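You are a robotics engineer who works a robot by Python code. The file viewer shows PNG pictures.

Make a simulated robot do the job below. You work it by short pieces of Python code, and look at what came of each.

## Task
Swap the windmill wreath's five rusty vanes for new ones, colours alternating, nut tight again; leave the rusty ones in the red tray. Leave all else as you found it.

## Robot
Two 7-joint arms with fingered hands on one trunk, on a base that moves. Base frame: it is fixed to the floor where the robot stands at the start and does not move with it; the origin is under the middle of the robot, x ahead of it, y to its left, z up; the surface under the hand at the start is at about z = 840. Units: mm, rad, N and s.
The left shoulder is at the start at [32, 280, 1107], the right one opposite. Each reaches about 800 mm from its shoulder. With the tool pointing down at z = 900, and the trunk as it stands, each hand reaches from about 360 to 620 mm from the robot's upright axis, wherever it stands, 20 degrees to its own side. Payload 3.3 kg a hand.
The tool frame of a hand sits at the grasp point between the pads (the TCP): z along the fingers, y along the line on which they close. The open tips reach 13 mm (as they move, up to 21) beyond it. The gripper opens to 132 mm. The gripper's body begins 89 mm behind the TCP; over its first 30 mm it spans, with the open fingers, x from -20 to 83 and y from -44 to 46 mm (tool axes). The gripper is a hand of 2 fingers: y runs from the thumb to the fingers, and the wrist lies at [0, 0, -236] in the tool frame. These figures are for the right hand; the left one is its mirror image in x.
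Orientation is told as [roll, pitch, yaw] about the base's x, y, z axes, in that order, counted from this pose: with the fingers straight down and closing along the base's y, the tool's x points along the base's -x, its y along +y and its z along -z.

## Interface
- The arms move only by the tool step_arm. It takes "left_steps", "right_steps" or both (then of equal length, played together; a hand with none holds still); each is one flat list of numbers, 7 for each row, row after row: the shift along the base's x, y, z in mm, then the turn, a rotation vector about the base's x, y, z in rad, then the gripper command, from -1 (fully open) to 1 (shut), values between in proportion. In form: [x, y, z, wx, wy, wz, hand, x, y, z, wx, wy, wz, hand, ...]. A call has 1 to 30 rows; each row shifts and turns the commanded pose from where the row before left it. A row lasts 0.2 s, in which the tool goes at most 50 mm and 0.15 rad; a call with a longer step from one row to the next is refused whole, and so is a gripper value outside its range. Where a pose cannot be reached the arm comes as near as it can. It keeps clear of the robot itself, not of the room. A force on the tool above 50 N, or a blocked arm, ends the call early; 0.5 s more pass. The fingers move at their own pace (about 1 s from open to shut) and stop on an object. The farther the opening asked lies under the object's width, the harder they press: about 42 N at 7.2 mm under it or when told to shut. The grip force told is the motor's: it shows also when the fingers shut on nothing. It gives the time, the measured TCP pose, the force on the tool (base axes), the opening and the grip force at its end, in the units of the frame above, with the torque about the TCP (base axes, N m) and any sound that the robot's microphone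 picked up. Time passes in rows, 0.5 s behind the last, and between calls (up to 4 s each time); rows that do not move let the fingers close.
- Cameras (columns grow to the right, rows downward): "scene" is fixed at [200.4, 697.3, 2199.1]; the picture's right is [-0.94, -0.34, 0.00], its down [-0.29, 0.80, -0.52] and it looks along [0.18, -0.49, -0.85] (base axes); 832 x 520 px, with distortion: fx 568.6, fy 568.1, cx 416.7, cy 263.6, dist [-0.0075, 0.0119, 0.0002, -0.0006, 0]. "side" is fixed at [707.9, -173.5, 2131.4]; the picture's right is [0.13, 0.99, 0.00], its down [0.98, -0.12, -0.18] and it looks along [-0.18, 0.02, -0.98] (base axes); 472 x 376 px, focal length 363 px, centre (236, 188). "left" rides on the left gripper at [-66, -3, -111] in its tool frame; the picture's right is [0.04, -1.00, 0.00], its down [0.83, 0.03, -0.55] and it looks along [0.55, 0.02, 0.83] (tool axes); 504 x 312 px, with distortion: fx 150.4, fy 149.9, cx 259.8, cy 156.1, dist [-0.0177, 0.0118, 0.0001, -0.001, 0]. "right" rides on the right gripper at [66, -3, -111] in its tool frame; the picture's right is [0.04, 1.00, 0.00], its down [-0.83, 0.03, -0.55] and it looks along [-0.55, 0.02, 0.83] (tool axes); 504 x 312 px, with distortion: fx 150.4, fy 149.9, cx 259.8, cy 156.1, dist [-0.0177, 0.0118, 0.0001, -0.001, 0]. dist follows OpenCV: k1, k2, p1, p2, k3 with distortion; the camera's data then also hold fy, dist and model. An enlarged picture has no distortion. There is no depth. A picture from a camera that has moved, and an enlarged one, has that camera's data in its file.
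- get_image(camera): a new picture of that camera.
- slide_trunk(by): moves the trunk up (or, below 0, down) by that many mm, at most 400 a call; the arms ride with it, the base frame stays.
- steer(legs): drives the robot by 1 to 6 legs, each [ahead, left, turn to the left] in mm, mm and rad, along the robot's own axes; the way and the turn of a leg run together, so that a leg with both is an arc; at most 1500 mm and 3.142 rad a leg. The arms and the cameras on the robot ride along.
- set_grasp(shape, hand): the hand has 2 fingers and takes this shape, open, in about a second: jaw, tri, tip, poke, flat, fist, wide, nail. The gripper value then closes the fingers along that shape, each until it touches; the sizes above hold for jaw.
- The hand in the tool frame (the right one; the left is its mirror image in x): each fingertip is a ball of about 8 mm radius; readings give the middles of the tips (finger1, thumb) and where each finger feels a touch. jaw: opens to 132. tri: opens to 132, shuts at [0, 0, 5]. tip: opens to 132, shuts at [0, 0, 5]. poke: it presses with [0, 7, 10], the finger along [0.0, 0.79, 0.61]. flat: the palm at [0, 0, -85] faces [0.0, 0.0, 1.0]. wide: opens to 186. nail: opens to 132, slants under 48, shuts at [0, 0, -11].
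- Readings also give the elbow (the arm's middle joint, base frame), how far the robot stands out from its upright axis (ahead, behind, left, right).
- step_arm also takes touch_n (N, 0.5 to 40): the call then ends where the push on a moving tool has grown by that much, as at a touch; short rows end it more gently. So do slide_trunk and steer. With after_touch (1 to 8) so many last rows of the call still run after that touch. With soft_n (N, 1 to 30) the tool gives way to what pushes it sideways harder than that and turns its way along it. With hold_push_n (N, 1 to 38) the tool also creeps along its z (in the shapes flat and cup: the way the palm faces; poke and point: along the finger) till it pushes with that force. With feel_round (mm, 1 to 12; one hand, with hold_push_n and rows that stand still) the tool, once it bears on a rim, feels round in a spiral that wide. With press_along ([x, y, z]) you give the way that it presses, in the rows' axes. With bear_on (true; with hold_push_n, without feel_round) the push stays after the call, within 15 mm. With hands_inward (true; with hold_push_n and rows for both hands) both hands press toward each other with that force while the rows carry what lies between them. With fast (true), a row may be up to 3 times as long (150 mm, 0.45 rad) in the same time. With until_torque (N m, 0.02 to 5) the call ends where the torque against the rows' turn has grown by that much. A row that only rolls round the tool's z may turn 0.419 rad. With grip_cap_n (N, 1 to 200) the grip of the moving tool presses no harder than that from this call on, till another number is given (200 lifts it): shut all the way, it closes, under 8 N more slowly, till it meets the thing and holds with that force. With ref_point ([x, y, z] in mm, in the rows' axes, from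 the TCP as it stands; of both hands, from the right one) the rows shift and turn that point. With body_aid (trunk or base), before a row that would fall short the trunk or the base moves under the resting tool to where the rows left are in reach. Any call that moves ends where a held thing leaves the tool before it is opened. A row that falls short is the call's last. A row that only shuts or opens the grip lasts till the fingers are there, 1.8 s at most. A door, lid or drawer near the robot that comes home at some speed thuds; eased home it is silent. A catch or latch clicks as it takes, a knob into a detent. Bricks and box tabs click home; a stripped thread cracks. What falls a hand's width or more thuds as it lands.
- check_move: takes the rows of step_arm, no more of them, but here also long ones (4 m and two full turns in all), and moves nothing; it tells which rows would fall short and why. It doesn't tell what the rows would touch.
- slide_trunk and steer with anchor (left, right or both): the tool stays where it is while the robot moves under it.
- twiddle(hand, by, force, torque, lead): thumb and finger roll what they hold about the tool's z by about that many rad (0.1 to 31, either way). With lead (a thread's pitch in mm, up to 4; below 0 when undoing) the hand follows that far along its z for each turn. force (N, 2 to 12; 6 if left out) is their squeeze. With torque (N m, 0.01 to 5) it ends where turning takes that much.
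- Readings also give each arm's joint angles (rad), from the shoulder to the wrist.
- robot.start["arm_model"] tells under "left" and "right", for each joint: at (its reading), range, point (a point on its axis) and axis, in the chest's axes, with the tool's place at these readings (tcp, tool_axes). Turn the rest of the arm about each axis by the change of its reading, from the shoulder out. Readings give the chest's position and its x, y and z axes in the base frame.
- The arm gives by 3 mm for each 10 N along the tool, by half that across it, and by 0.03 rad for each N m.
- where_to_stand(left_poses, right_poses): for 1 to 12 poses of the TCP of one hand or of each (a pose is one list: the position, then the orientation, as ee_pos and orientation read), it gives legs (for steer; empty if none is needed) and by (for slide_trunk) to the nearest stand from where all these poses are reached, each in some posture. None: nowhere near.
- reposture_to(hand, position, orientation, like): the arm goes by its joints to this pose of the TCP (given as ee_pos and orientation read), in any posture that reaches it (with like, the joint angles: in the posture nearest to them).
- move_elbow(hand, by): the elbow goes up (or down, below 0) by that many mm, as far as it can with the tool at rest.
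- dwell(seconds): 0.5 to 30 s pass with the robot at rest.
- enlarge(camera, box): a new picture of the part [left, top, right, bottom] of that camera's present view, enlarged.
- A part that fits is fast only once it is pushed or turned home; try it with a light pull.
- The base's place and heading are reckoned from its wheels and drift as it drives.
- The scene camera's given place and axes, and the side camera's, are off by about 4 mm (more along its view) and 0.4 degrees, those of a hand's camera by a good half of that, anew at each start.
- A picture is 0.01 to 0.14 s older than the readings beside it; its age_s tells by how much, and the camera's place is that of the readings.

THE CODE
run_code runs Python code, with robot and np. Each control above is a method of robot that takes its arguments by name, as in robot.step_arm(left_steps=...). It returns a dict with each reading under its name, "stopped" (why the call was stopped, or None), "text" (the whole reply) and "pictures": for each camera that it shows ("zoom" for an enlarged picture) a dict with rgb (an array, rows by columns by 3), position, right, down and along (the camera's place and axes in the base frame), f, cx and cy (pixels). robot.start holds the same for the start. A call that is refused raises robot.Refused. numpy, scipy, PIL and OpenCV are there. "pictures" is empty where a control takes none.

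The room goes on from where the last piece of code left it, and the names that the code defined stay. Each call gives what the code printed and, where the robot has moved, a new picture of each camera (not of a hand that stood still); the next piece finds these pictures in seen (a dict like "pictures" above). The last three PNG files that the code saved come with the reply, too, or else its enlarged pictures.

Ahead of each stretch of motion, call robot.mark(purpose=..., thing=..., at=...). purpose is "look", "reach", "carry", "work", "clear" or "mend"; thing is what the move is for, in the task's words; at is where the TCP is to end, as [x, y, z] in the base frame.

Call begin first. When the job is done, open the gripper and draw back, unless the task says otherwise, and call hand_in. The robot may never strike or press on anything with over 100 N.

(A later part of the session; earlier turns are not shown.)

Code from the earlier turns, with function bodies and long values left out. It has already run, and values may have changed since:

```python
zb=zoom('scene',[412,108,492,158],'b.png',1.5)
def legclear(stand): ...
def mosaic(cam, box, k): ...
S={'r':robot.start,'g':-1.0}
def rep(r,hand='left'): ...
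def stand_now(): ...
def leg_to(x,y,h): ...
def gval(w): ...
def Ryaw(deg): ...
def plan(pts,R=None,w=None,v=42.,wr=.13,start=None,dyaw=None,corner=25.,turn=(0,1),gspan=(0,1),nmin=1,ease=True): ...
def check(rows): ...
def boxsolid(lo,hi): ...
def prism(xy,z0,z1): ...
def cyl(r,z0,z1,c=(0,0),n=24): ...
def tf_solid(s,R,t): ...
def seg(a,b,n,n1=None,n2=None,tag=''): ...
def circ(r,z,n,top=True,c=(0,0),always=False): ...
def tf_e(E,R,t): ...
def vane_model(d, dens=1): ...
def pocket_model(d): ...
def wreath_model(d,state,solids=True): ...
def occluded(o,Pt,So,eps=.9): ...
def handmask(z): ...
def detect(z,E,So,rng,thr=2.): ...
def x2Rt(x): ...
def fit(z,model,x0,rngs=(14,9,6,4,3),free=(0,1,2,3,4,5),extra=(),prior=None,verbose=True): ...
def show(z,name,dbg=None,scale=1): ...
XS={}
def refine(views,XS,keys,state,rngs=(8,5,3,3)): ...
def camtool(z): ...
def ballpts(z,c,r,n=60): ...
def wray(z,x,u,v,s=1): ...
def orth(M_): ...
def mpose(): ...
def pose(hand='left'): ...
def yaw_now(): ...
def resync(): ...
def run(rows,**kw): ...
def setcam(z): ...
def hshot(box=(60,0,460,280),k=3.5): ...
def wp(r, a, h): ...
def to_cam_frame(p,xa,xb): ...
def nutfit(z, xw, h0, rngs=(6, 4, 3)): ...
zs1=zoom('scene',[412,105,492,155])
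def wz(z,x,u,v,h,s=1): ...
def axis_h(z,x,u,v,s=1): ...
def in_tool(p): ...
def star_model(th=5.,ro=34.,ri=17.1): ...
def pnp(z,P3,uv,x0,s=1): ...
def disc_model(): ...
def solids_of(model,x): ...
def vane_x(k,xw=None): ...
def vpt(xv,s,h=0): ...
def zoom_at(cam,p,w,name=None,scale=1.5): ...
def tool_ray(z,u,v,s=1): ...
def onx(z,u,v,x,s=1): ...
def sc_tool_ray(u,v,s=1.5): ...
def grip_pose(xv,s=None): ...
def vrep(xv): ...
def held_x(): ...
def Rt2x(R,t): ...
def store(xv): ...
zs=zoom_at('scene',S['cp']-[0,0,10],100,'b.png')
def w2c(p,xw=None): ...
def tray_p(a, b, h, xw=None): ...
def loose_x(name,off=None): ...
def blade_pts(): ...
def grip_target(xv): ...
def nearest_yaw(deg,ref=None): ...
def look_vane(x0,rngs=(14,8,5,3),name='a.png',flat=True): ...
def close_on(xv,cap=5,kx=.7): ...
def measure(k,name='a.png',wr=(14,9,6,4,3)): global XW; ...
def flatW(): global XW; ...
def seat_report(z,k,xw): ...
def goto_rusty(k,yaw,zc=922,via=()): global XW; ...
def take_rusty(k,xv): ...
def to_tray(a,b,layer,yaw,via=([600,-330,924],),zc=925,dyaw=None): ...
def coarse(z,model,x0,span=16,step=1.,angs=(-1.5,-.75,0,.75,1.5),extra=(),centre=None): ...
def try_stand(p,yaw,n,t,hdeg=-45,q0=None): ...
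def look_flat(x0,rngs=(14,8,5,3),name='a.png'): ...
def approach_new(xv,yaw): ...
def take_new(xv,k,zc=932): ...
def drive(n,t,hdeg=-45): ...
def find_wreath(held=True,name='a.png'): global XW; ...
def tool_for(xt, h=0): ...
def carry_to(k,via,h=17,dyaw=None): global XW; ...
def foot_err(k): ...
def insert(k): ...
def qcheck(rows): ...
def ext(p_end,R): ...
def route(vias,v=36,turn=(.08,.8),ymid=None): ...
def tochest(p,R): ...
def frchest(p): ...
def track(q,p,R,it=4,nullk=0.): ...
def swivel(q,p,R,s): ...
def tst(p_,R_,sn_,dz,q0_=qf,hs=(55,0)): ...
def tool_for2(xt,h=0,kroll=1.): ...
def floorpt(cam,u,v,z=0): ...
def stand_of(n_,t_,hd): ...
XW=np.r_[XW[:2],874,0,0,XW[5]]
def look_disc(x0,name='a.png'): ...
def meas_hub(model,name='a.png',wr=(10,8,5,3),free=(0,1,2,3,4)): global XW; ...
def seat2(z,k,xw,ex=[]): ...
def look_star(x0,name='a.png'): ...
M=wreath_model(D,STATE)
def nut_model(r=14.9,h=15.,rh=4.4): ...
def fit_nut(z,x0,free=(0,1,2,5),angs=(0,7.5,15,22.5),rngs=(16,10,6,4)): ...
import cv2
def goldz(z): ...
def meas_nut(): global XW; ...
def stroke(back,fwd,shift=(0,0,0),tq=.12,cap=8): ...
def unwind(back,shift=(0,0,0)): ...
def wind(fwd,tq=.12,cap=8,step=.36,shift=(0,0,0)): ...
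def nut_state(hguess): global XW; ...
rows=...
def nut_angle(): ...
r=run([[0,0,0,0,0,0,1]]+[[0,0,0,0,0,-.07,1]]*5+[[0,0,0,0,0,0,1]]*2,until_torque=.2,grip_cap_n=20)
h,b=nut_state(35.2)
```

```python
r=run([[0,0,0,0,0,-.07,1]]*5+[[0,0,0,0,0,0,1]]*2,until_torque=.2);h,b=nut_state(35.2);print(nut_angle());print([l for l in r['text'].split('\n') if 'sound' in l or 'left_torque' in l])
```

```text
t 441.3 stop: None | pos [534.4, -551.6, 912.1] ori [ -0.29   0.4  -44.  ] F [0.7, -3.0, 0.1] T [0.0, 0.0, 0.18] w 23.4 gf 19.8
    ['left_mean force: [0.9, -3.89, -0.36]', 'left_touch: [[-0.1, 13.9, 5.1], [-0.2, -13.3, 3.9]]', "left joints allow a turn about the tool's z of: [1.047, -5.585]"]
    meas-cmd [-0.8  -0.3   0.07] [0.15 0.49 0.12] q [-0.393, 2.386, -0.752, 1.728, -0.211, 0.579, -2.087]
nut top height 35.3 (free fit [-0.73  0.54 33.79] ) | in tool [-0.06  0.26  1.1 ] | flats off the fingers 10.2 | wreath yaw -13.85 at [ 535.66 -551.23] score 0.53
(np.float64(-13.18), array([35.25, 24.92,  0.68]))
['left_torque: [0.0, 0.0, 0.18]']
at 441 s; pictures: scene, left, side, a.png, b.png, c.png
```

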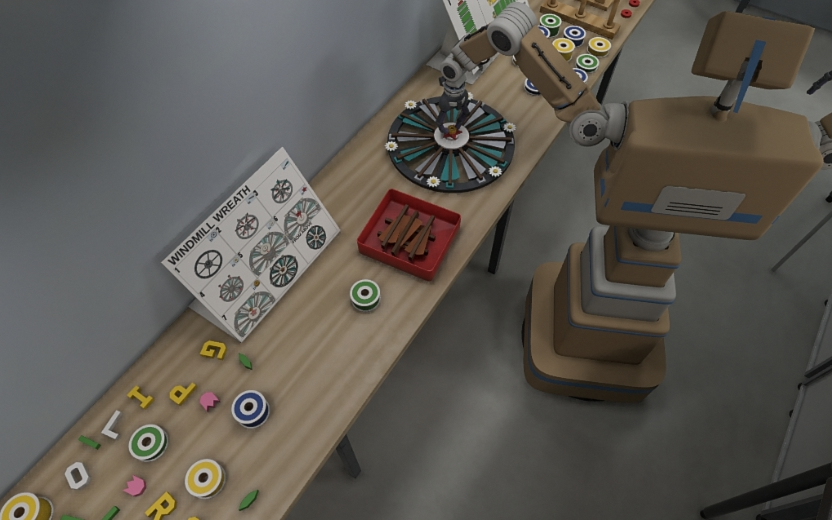

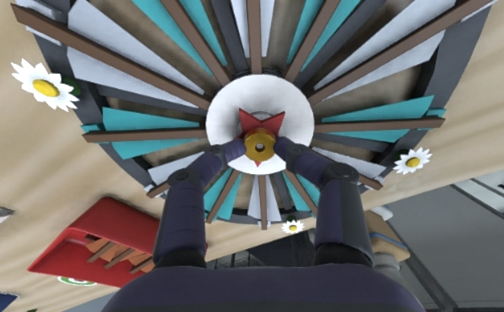

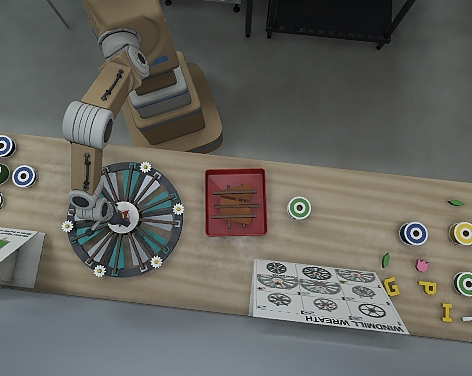

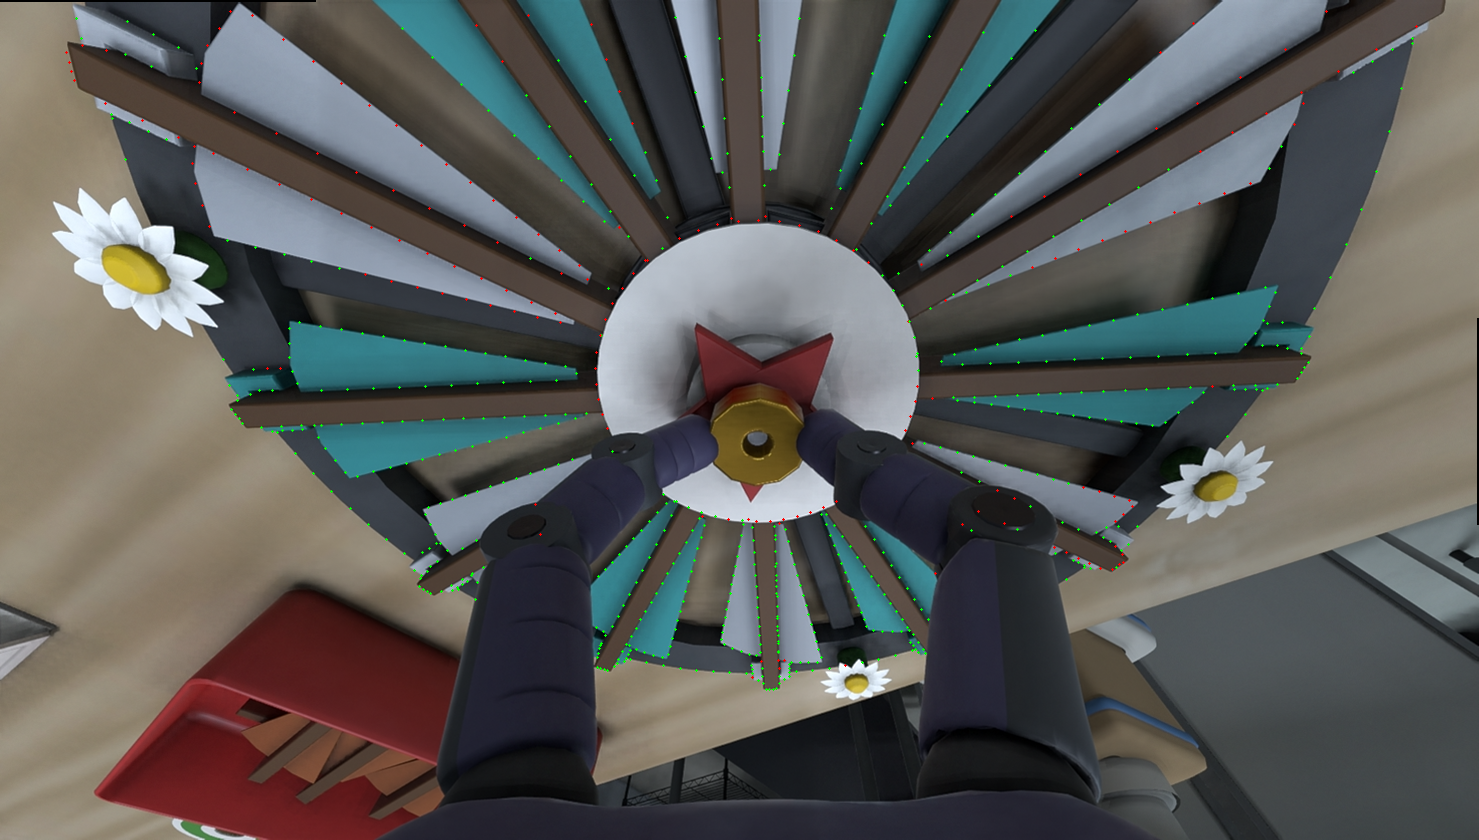

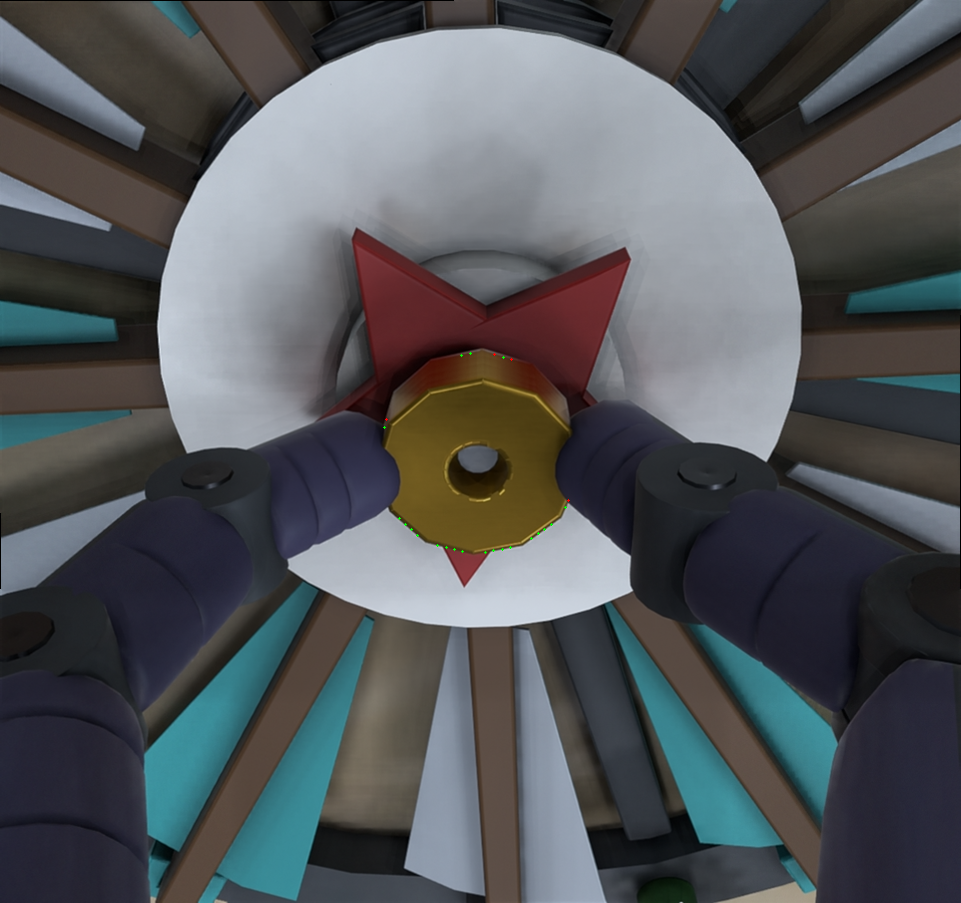

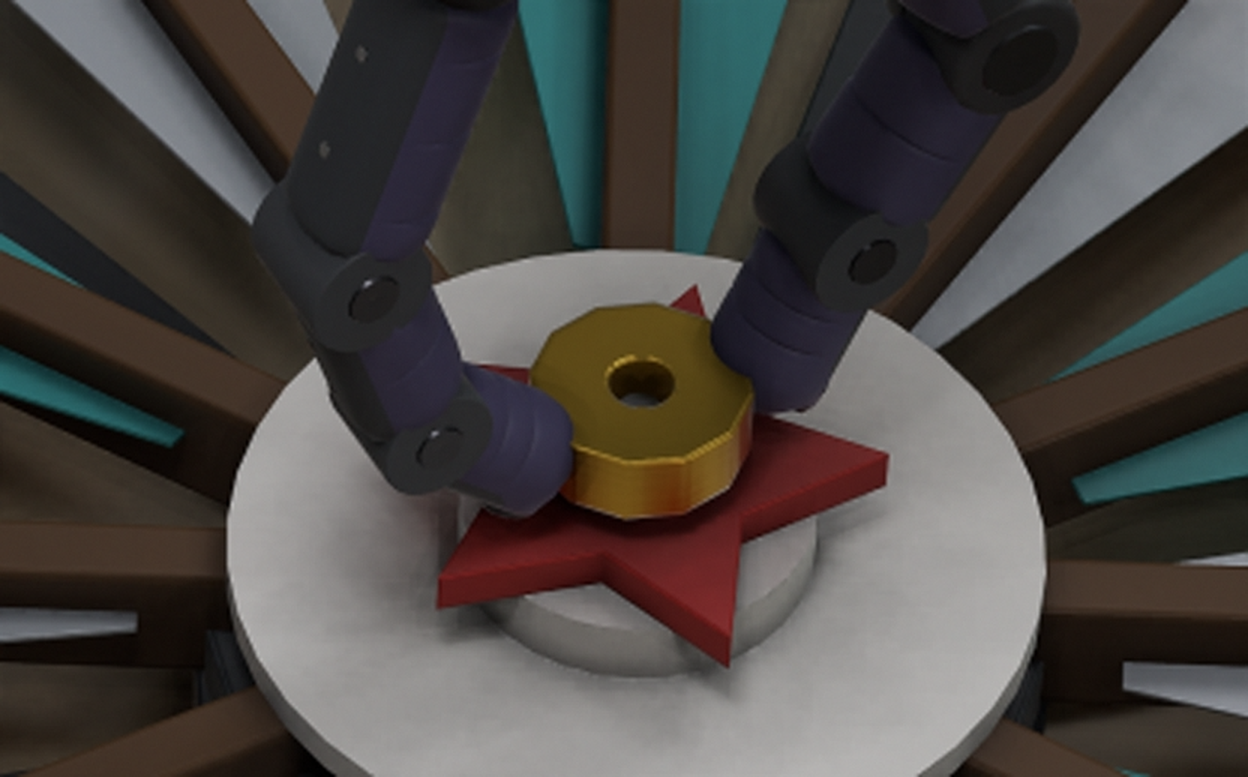

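```python
r=run([[0,0,0,0,0,-.06,1]]*7+[[0,0,0,0,0,0,1]]*2,until_torque=.14);h,b=nut_state(35.2);print(nut_angle());print([l for l in r['text'].split('\n') if 'sound' in l or 'left_torque' in l])
```

```text
t 444.0 stop: None | pos [534.6, -551.7, 911.8] ori [ -0.29   0.23 -67.95] F [-1.8, -0.6, 0.3] T [0.04, 0.02, 0.26] w 23.2 gf 19.8
    ['left_mean force: [-1.74, -0.8, -0.01]', 'left_touch: [[-1.5, 15.0, 5.4], [1.5, -14.6, 4.5]]', "left joints allow a turn about the tool's z of: [0.698, -5.934]"]
    meas-cmd [-0.6  -0.4  -0.23] [0.18 0.32 0.23] q [-0.414, 2.396, -0.761, 1.724, -0.176, 0.581, -2.491]
nut top height 35.26 (free fit [-0.53  0.8  33.66] ) | in tool [0.14 0.29 0.83] | flats off the fingers 13.1 | wreath yaw -13.88 at [ 535.61 -551.18] score 0.46
(np.float64(-13.19), array([35.02,  5.25,  0.64]))
['left_torque: [0.04, 0.02, 0.26]']
at 444 s; pictures: scene, left, side, a.png, b.png, c.png
```

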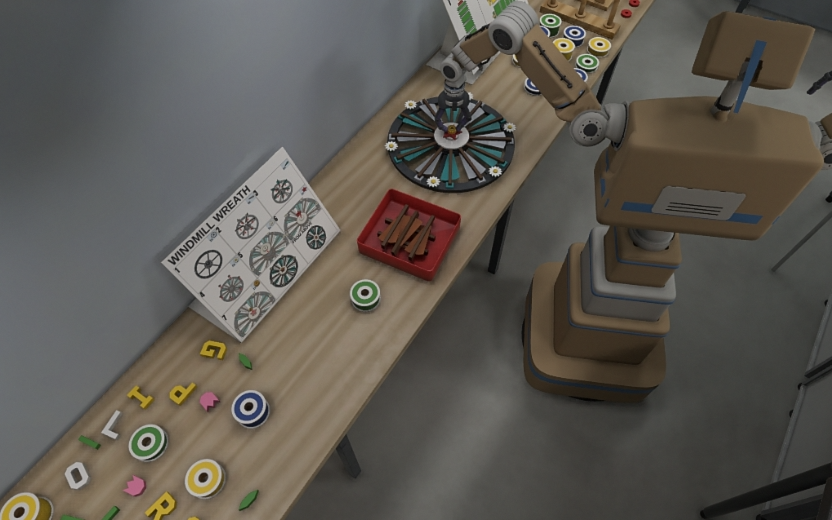

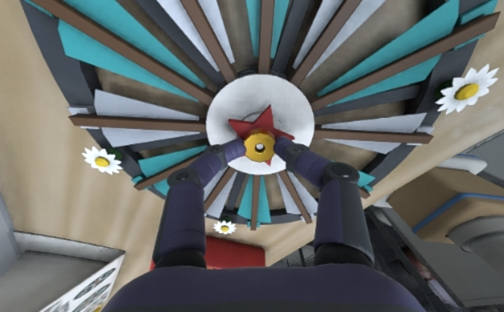

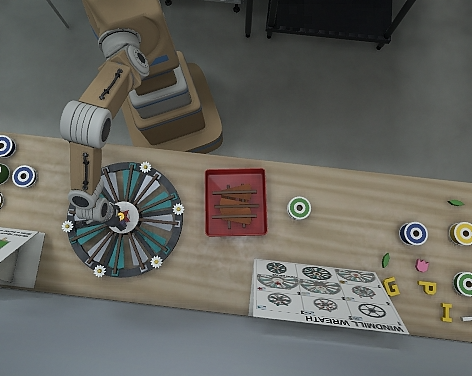

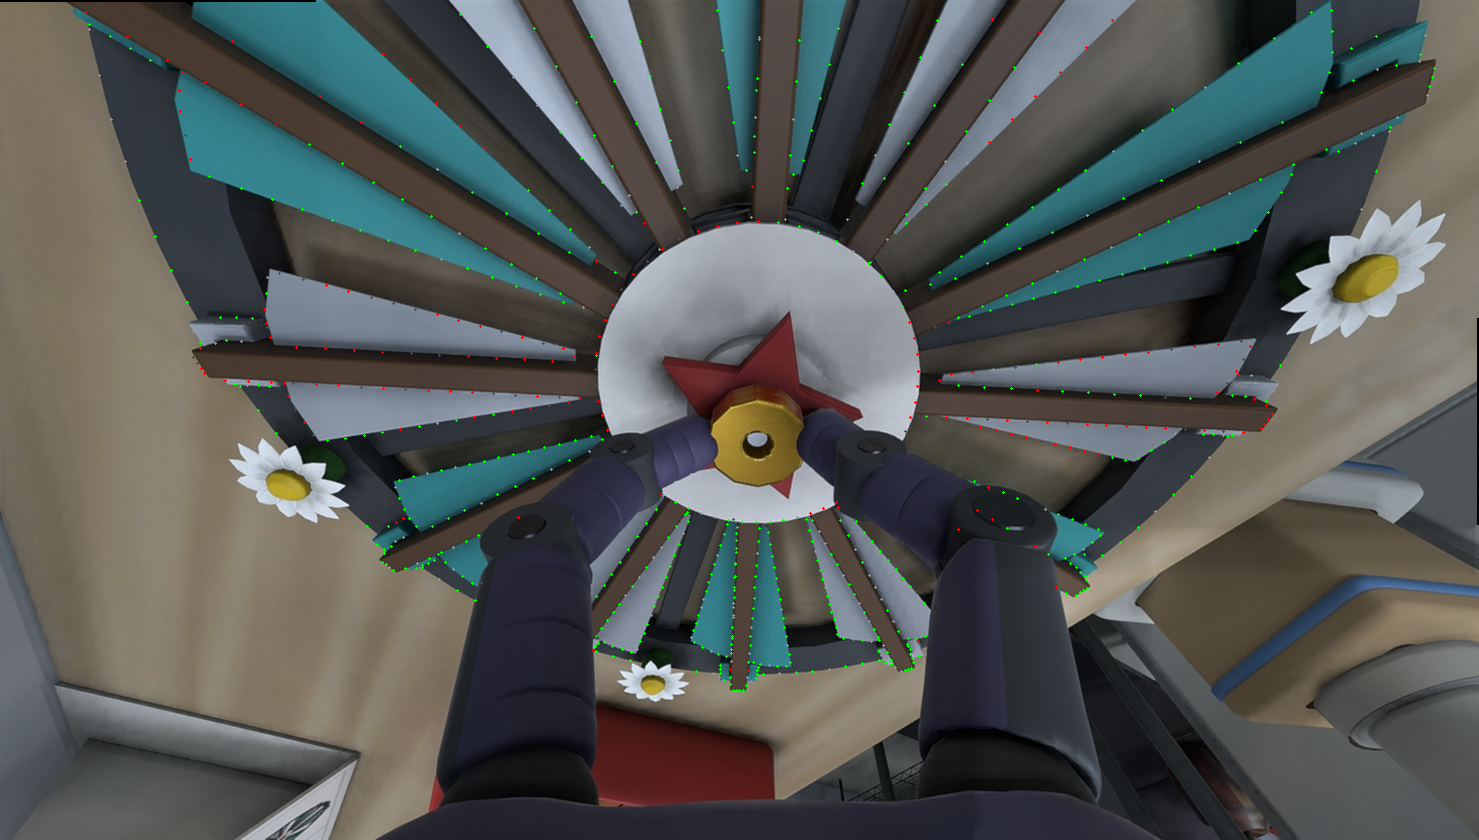

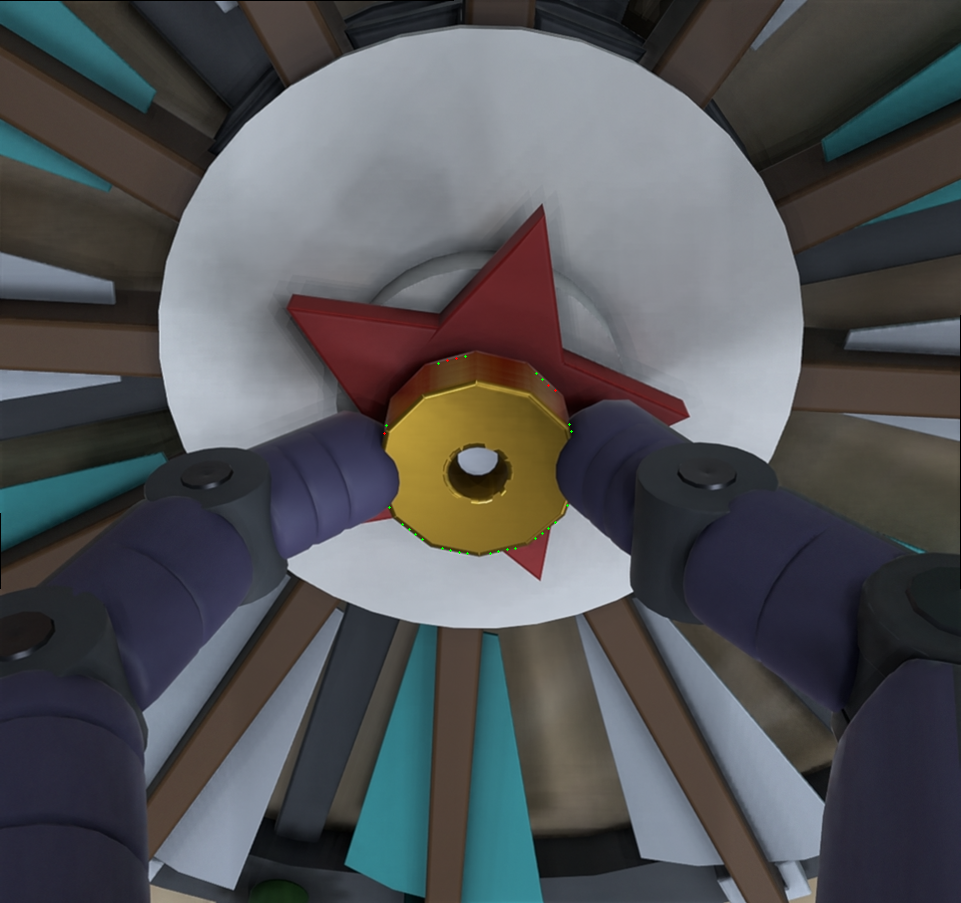

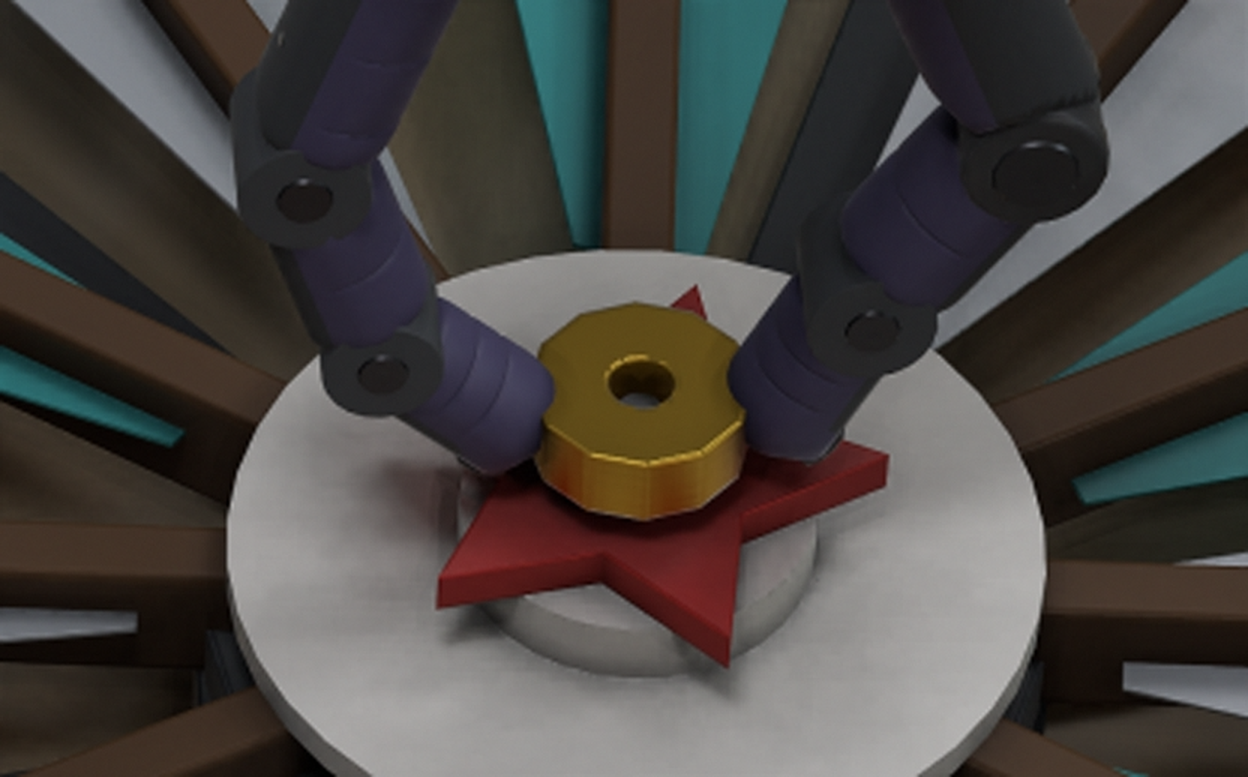

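```python
import os,glob
from PIL import Image
fs=sorted(glob.glob('*.png')+glob.glob('*/*.png'));print(os.getcwd(),len(fs),fs[:60])
for k,v in list(globals().items()):
    if isinstance(v,dict) and 'rgb' in v and 'position' in v: print(k,np.shape(v['rgb']),np.round(v['position']),round(float(v['f'])))
print([k for k in S])
```

```text
/workdir/runs/start0 2283 ['a.png', 'b.png', 'c.png', 'pics/000_left.png', 'pics/000_right.png', 'pics/000_scene.png', 'pics/000_side.png', 'pics/001_left.png', 'pics/001_right.png', 'pics/001_scene.png', 'pics/001_side.png', 'pics/002_zoom.png', 'pics/003_zoom.png', 'pics/004_zoom.png', 'pics/005_zoom.png', 'pics/006_zoom.png', 'pics/007_zoom.png', 'pics/008_zoom.png', 'pics/009_zoom.png', 'pics/010_zoom.png', 'pics/011_zoom.png', 'pics/012_zoom.png', 'pics/013_zoom.png', 'pics/014_zoom.png', 'pics/015_zoom.png', 'pics/016_zoom.png', 'pics/017_zoom.png', 'pics/018_zoom.png', 'pics/019_zoom.png', 'pics/020_zoom.png', 'pics/021_zoom.png', 'pics/022_zoom.png', 'pics/023_zoom.png', 'pics/024_zoom.png', 'pics/025_zoom.png', 'pics/026_zoom.png', 'pics/028_left.png', 'pics/028_right.png', 'pics/028_scene.png', 'pics/028_side.png', 'pics/029_zoom.png', 'pics/030_zoom.png', 'pics/031_zoom.png', 'pics/032_zoom.png', 'pics/033_zoom.png', 'pics/034_zoom.png', 'pics/035_zoom.png', 'pics/036_zoom.png', 'pics/037_zoom.png', 'pics/038_zoom.png', 'pics/039_zoom.png', 'pics/040_zoom.png', 'pics/041_zoom.png', 'pics/042_zoom.png', 'pics/043_zoom.png', 'pics/044_zoom.png', 'pics/045_zoom.png', 'pics/046_zoom.png', 'pics/047_zoom.png', 'pics/048_zoom.png']
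z1 (518, 832, 3) [ 200.  697. 2199.] 1436
z2 (962, 1199, 3) [ 347. -601.  966.] 895
z3 (376, 472, 3) [ 708. -174. 2131.] 976
za (376, 472, 3) [ 708. -174. 2131.] 1009
zb (518, 832, 3) [ 200.  697. 2199.] 5883
zc (376, 472, 3) [ 708. -174. 2131.] 1242
z (962, 1199, 3) [ 347. -601.  966.] 895
zz (313, 504, 3) [ 607. -526.  998.] 584
zt (391, 630, 3) [ 483. -379.  977.] 898
zs (518, 832, 3) [ 200.  697. 2199.] 4666
zs1 (518, 832, 3) [ 200.  697. 2199.] 5874
zs2 (518, 832, 3) [ 200.  697. 2199.] 5874
zs3 (518, 832, 3) [ 200.  697. 2199.] 5874
g2 (520, 832, 3) [ 200.  697. 2199.] 569
zs4 (518, 832, 3) [ 200.  697. 2199.] 5874
zh1 (376, 472, 3) [ 708. -174. 2131.] 2847
zh2 (518, 832, 3) [ 200.  697. 2199.] 5874
zt1 (518, 832, 3) [ 200.  697. 2199.] 2944
zt2 (376, 472, 3) [ 708. -174. 2131.] 1553
zq (684, 897, 3) [ 200.  697. 2199.] 3378
zS1 (982, 1391, 3) [ 574.  270. 1049.] 522
pic (312, 504, 3) [-230. -854. 1217.] 150
zs_ (518, 832, 3) [ 200.  697. 2199.] 3128
['r', 'g', 'cp', 'cR', 'nut_w', 'star_w', 'flower_w', 'vR', 'vt', 'z', 'zn']
at 444 s; pictures: none, as the robot has not moved
```

```python
znow=zoom_at('scene',np.r_[XW[:2],890],80)
def cmp(zq_):
    xs_=fit(zq_,M,XS['scene'],rngs=(6,4,3),free=(0,1,5),verbose=False)
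    return (xs_[:2]-XS['scene'][:2]).round(2),np.degrees(xs_[5]).round(2),np.round(nutfit(zq_,xs_,35.2),2),np.round(nutfit(zq_,XS['scene'],35.2),2)
for nm in ('zb','zs','zs1','zs2','zs3','zs4','znow'):
    try: print(nm,cmp(globals()[nm]))
    except Exception as ex_: print(nm,ex_)
Image.fromarray(np.hstack([np.asarray(zb['rgb']).astype(np.uint8),np.asarray(znow['rgb']).astype(np.uint8)[:518]])).save('a.png')
Image.fromarray(np.hstack([np.asarray(zs['rgb']).astype(np.uint8),np.asarray(zs1['rgb']).astype(np.uint8)[:518]])).save('b.png')
```

```text
zb (array([ 0.06, -0.05]), np.float64(-13.17), array([35.21, 29.75,  0.38]), array([35.27, 29.77,  0.39]))
zs (array([ 0.04, -0.07]), np.float64(-13.18), array([35.2,  0. ,  nan]), array([35.2,  0. ,  nan]))
zs1 (array([0.02, 0.11]), np.float64(-13.18), array([36.45,  7.46,  0.44]), array([36.36,  7.58,  0.43]))
zs2 (array([0.04, 0.11]), np.float64(-13.18), array([39.85,  1.41,  0.4 ]), array([39.76,  4.79,  0.43]))
zs3 (array([0.04, 0.11]), np.float64(-13.18), array([34.19, 29.13,  0.81]), array([34.05,  0.25,  0.92]))
zs4 (array([0.04, 0.11]), np.float64(-13.17), array([37.99, 18.8 ,  0.94]), array([37.48,  8.57,  1.02]))
znow (array([-0.05,  0.2 ]), np.float64(-13.19), array([35.13,  3.89,  0.45]), array([34.95,  4.94,  0.45]))
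at 444 s; pictures: a.png, b.png
```

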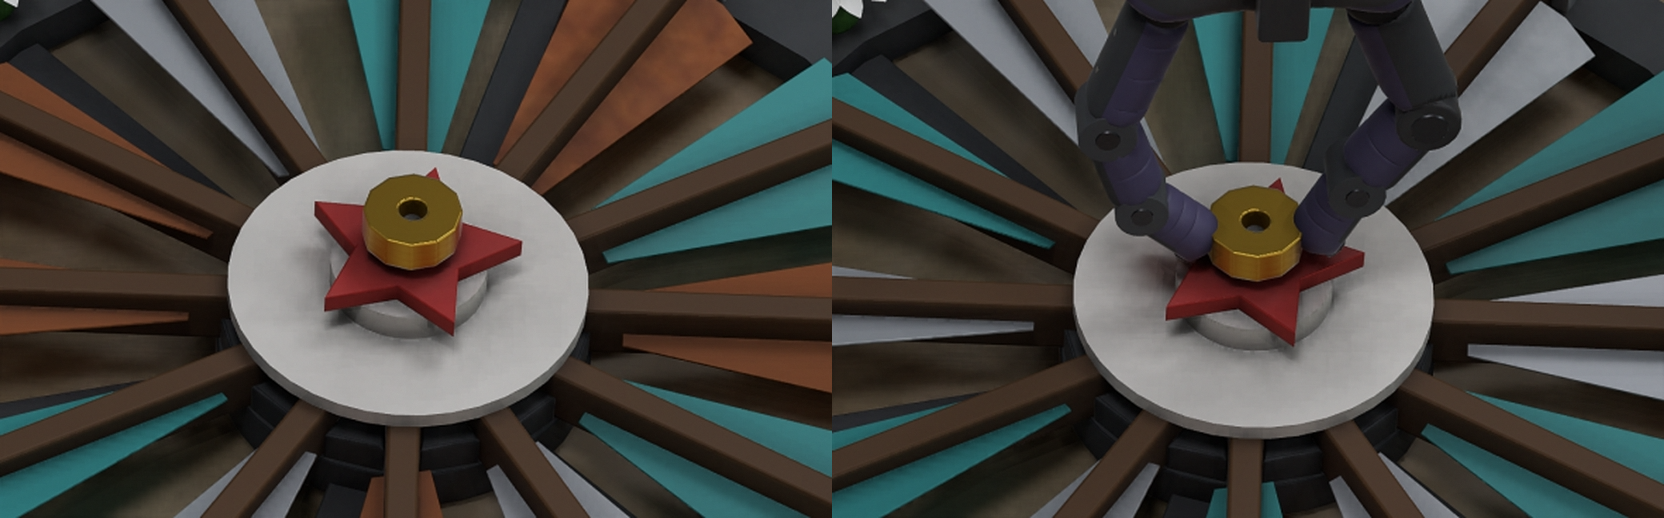

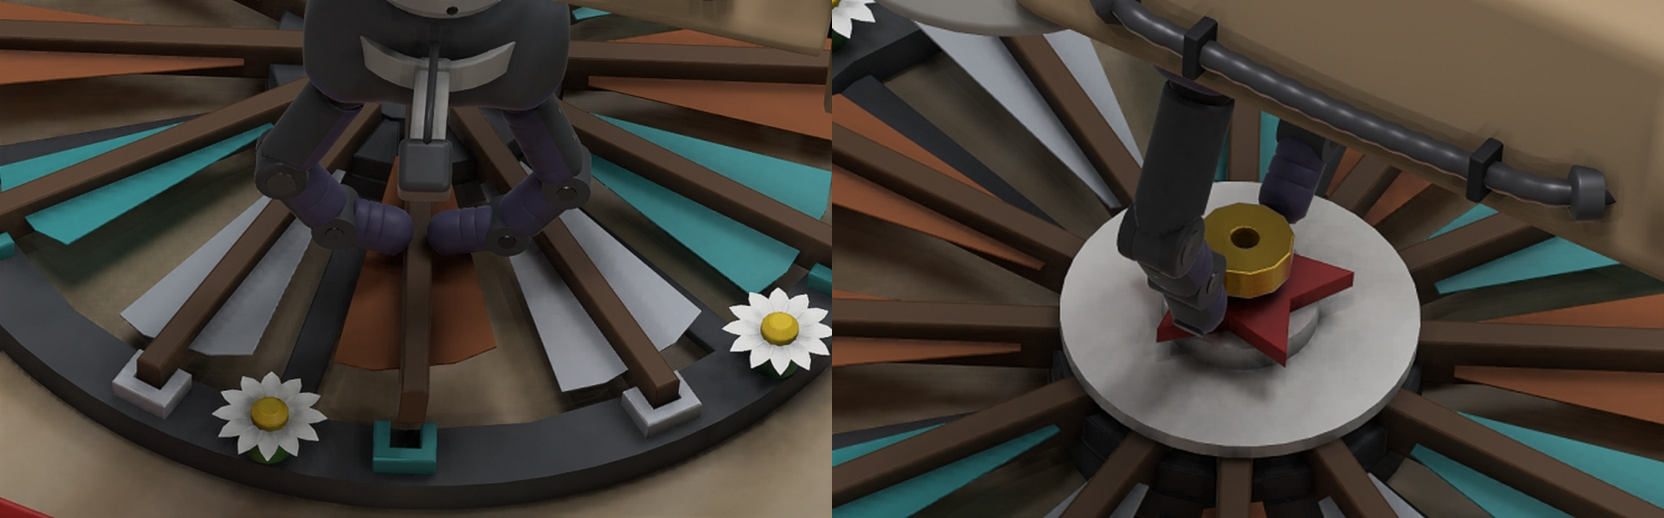

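```python
for pe in ([440,-400,1010],[460,-400,1000],[480,-400,990]):
    pe=np.array(pe,float)
    rows=plan([S['cp']+[0,0,55],pe],Ryaw(-25),w=130,corner=30,v=30,turn=(.2,1),gspan=(.15,1),start=(S['cp'],S['cR']));rows[:,6]=np.minimum(rows[:,6],gval(42))
    rows[:,6]=np.linspace(gval(42),-1,len(rows))
    t=qcheck(rows);print(pe,t)
    if 'every' in t: break
if 'every' in t:
    robot.mark(purpose='clear',thing='nut',at=pe.tolist())
    run([[0,0,0,0,0,0,gval(42)]]);r=run(rows)
    zf=zoom_at('scene',np.r_[XW[:2],865],150,'a.png');zg=zoom_at('side',np.r_[XW[:2],865],150,'b.png');zh=zoom_at('scene',tray_p(0,0,20),130,'c.png')
    print(cmp(zoom_at('scene',np.r_[XW[:2],890],80)))
```

```text
[ 440. -400. 1010.] every row is in reach
t 445.0 stop: None | pos [535.1, -550.6, 910.9] ori [ -0.34   0.34 -68.41] F [-0.6, -0.3, -0.3] T [-0.01, 0.03, 0.02] w 41.7 gf 0.1
    ['left_mean force: [-0.47, -0.24, -0.35]', "left joints allow a turn about the tool's z of: [0.698, -5.934]"]
    meas-cmd [-0.1   0.7  -1.13] [ 0.27  0.41 -0.23] q [-0.41, 2.4, -0.764, 1.728, -0.175, 0.581, -2.498]
t 448.1 stop: None | pos [440.0, -400.1, 1007.8] ori [ -0.29   0.11 -25.15] F [0.5, 0.7, 1.0] T [0.01, -0.01, 0.01] w 131.8 gf 0.0
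    ["left joints allow a turn about the tool's z of: [0.698, -5.236]"]
    meas-cmd [ 0.  -0.1 -2.2] [-0.21  0.23 -0.15] q [0.77, 2.525, -0.969, 2.224, -1.162, 0.524, -2.199]
(array([-0.04,  0.19]), np.float64(-13.17), array([35.17,  4.28,  0.36]), array([34.98,  4.36,  0.36]))
at 448 s; pictures: scene, left, side, a.png, b.png, c.png
```

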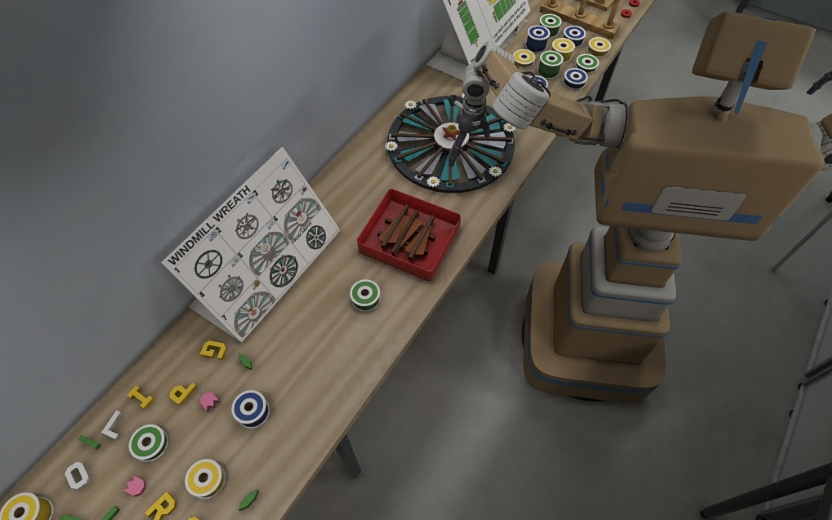

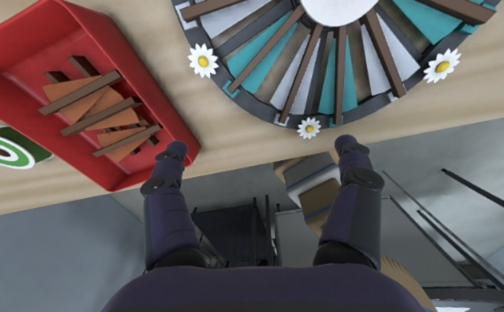

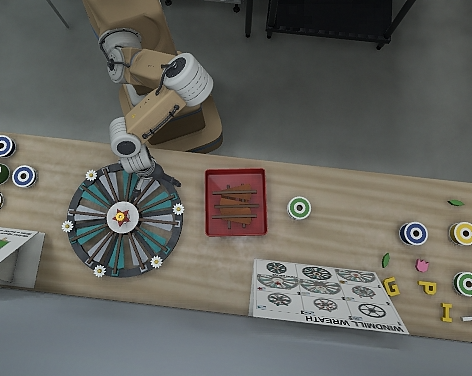

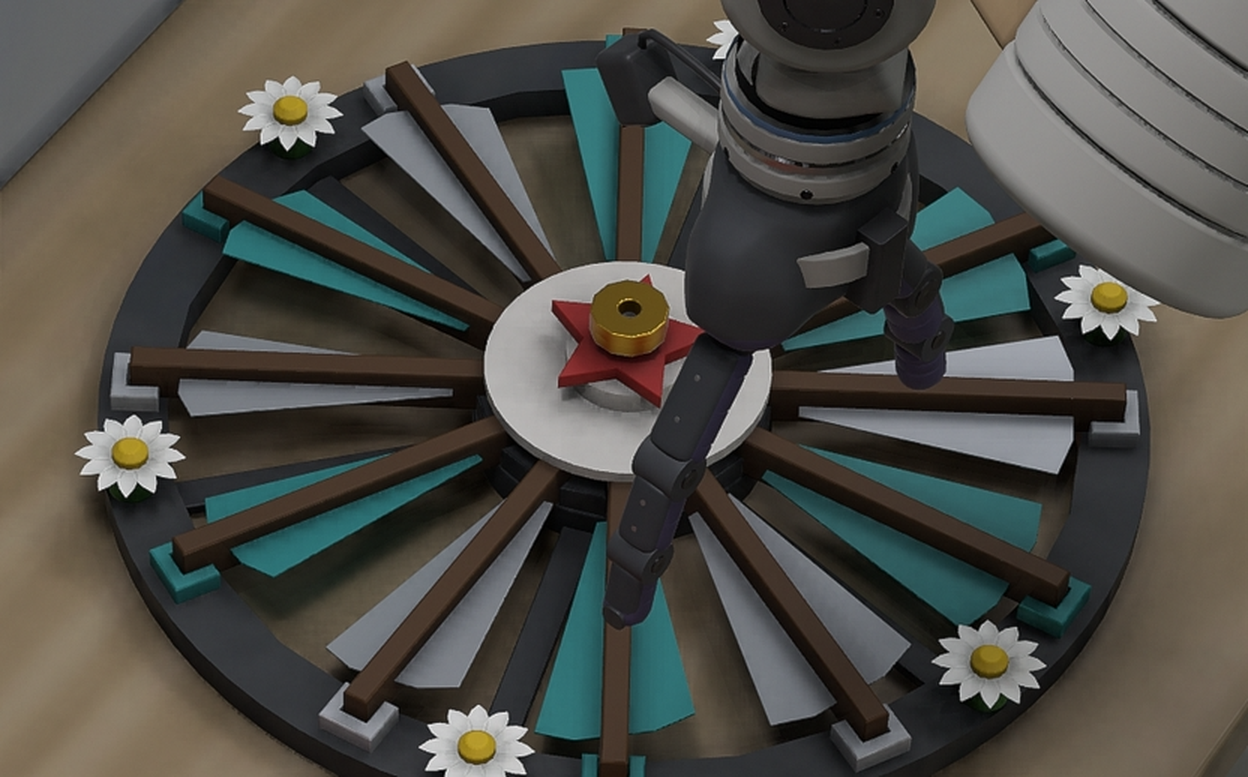

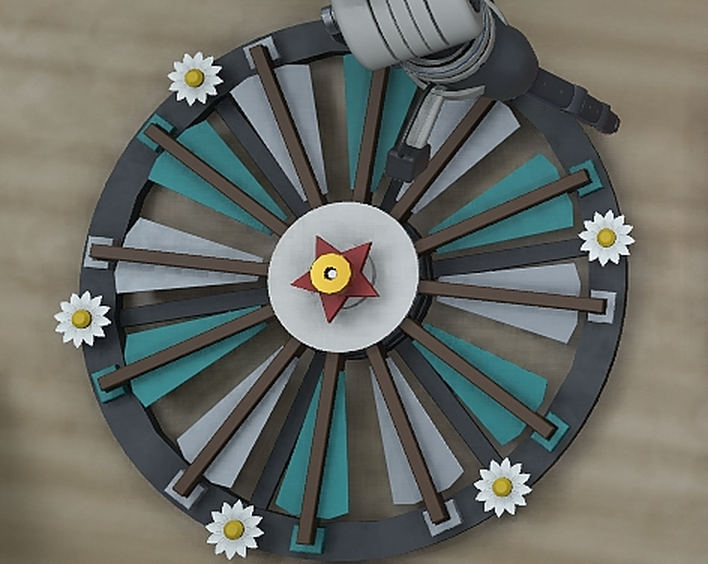

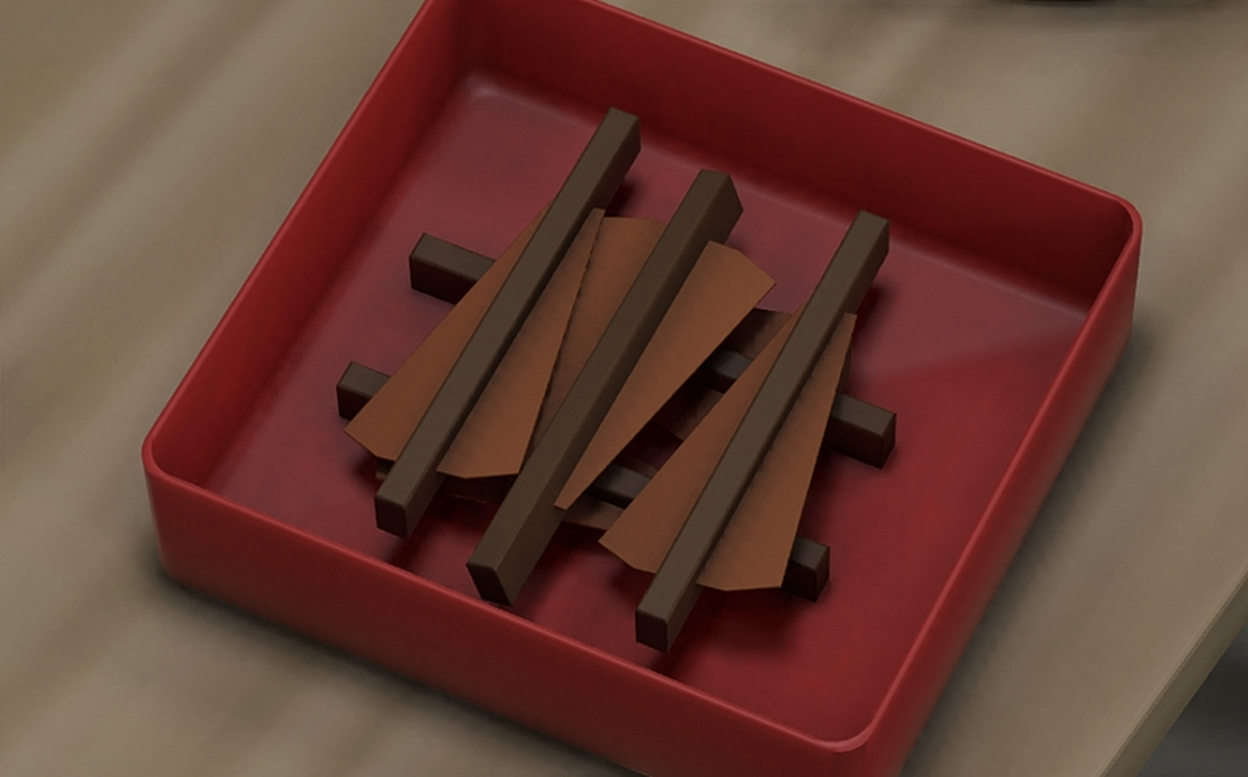

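```python
out=[]
for cam in ('scene','side'):
    a=np.asarray(robot.start['pictures'][cam]['rgb']).astype(np.uint8);b=np.asarray(robot.get_image(camera=cam)['pictures'][cam]['rgb']).astype(np.uint8)
    d=np.clip(np.abs(cv2.GaussianBlur(a,(0,0),.8).astype(int)-cv2.GaussianBlur(b,(0,0),.8).astype(int))*3,0,255).astype(np.uint8)
    Image.fromarray(np.hstack([a,d])).save('a.png' if cam=='scene' else 'b.png')
```

```text
at 448 s; pictures: a.png, b.png
```

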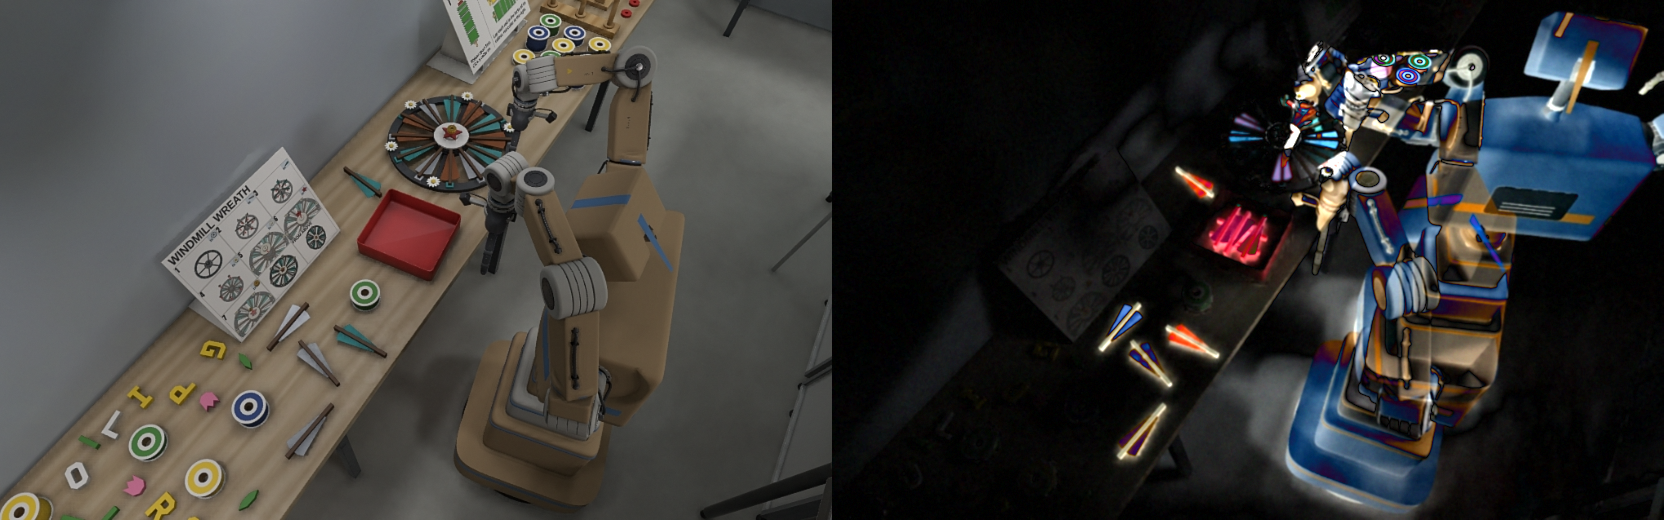

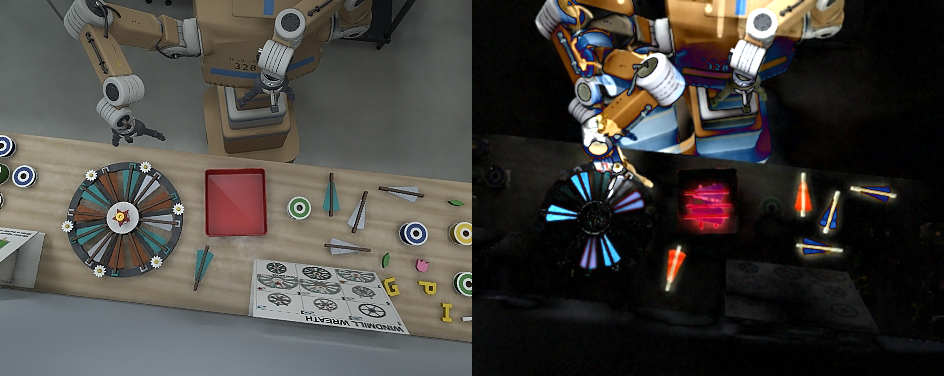

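Request:
hand_in()

```text
Handed in.
```

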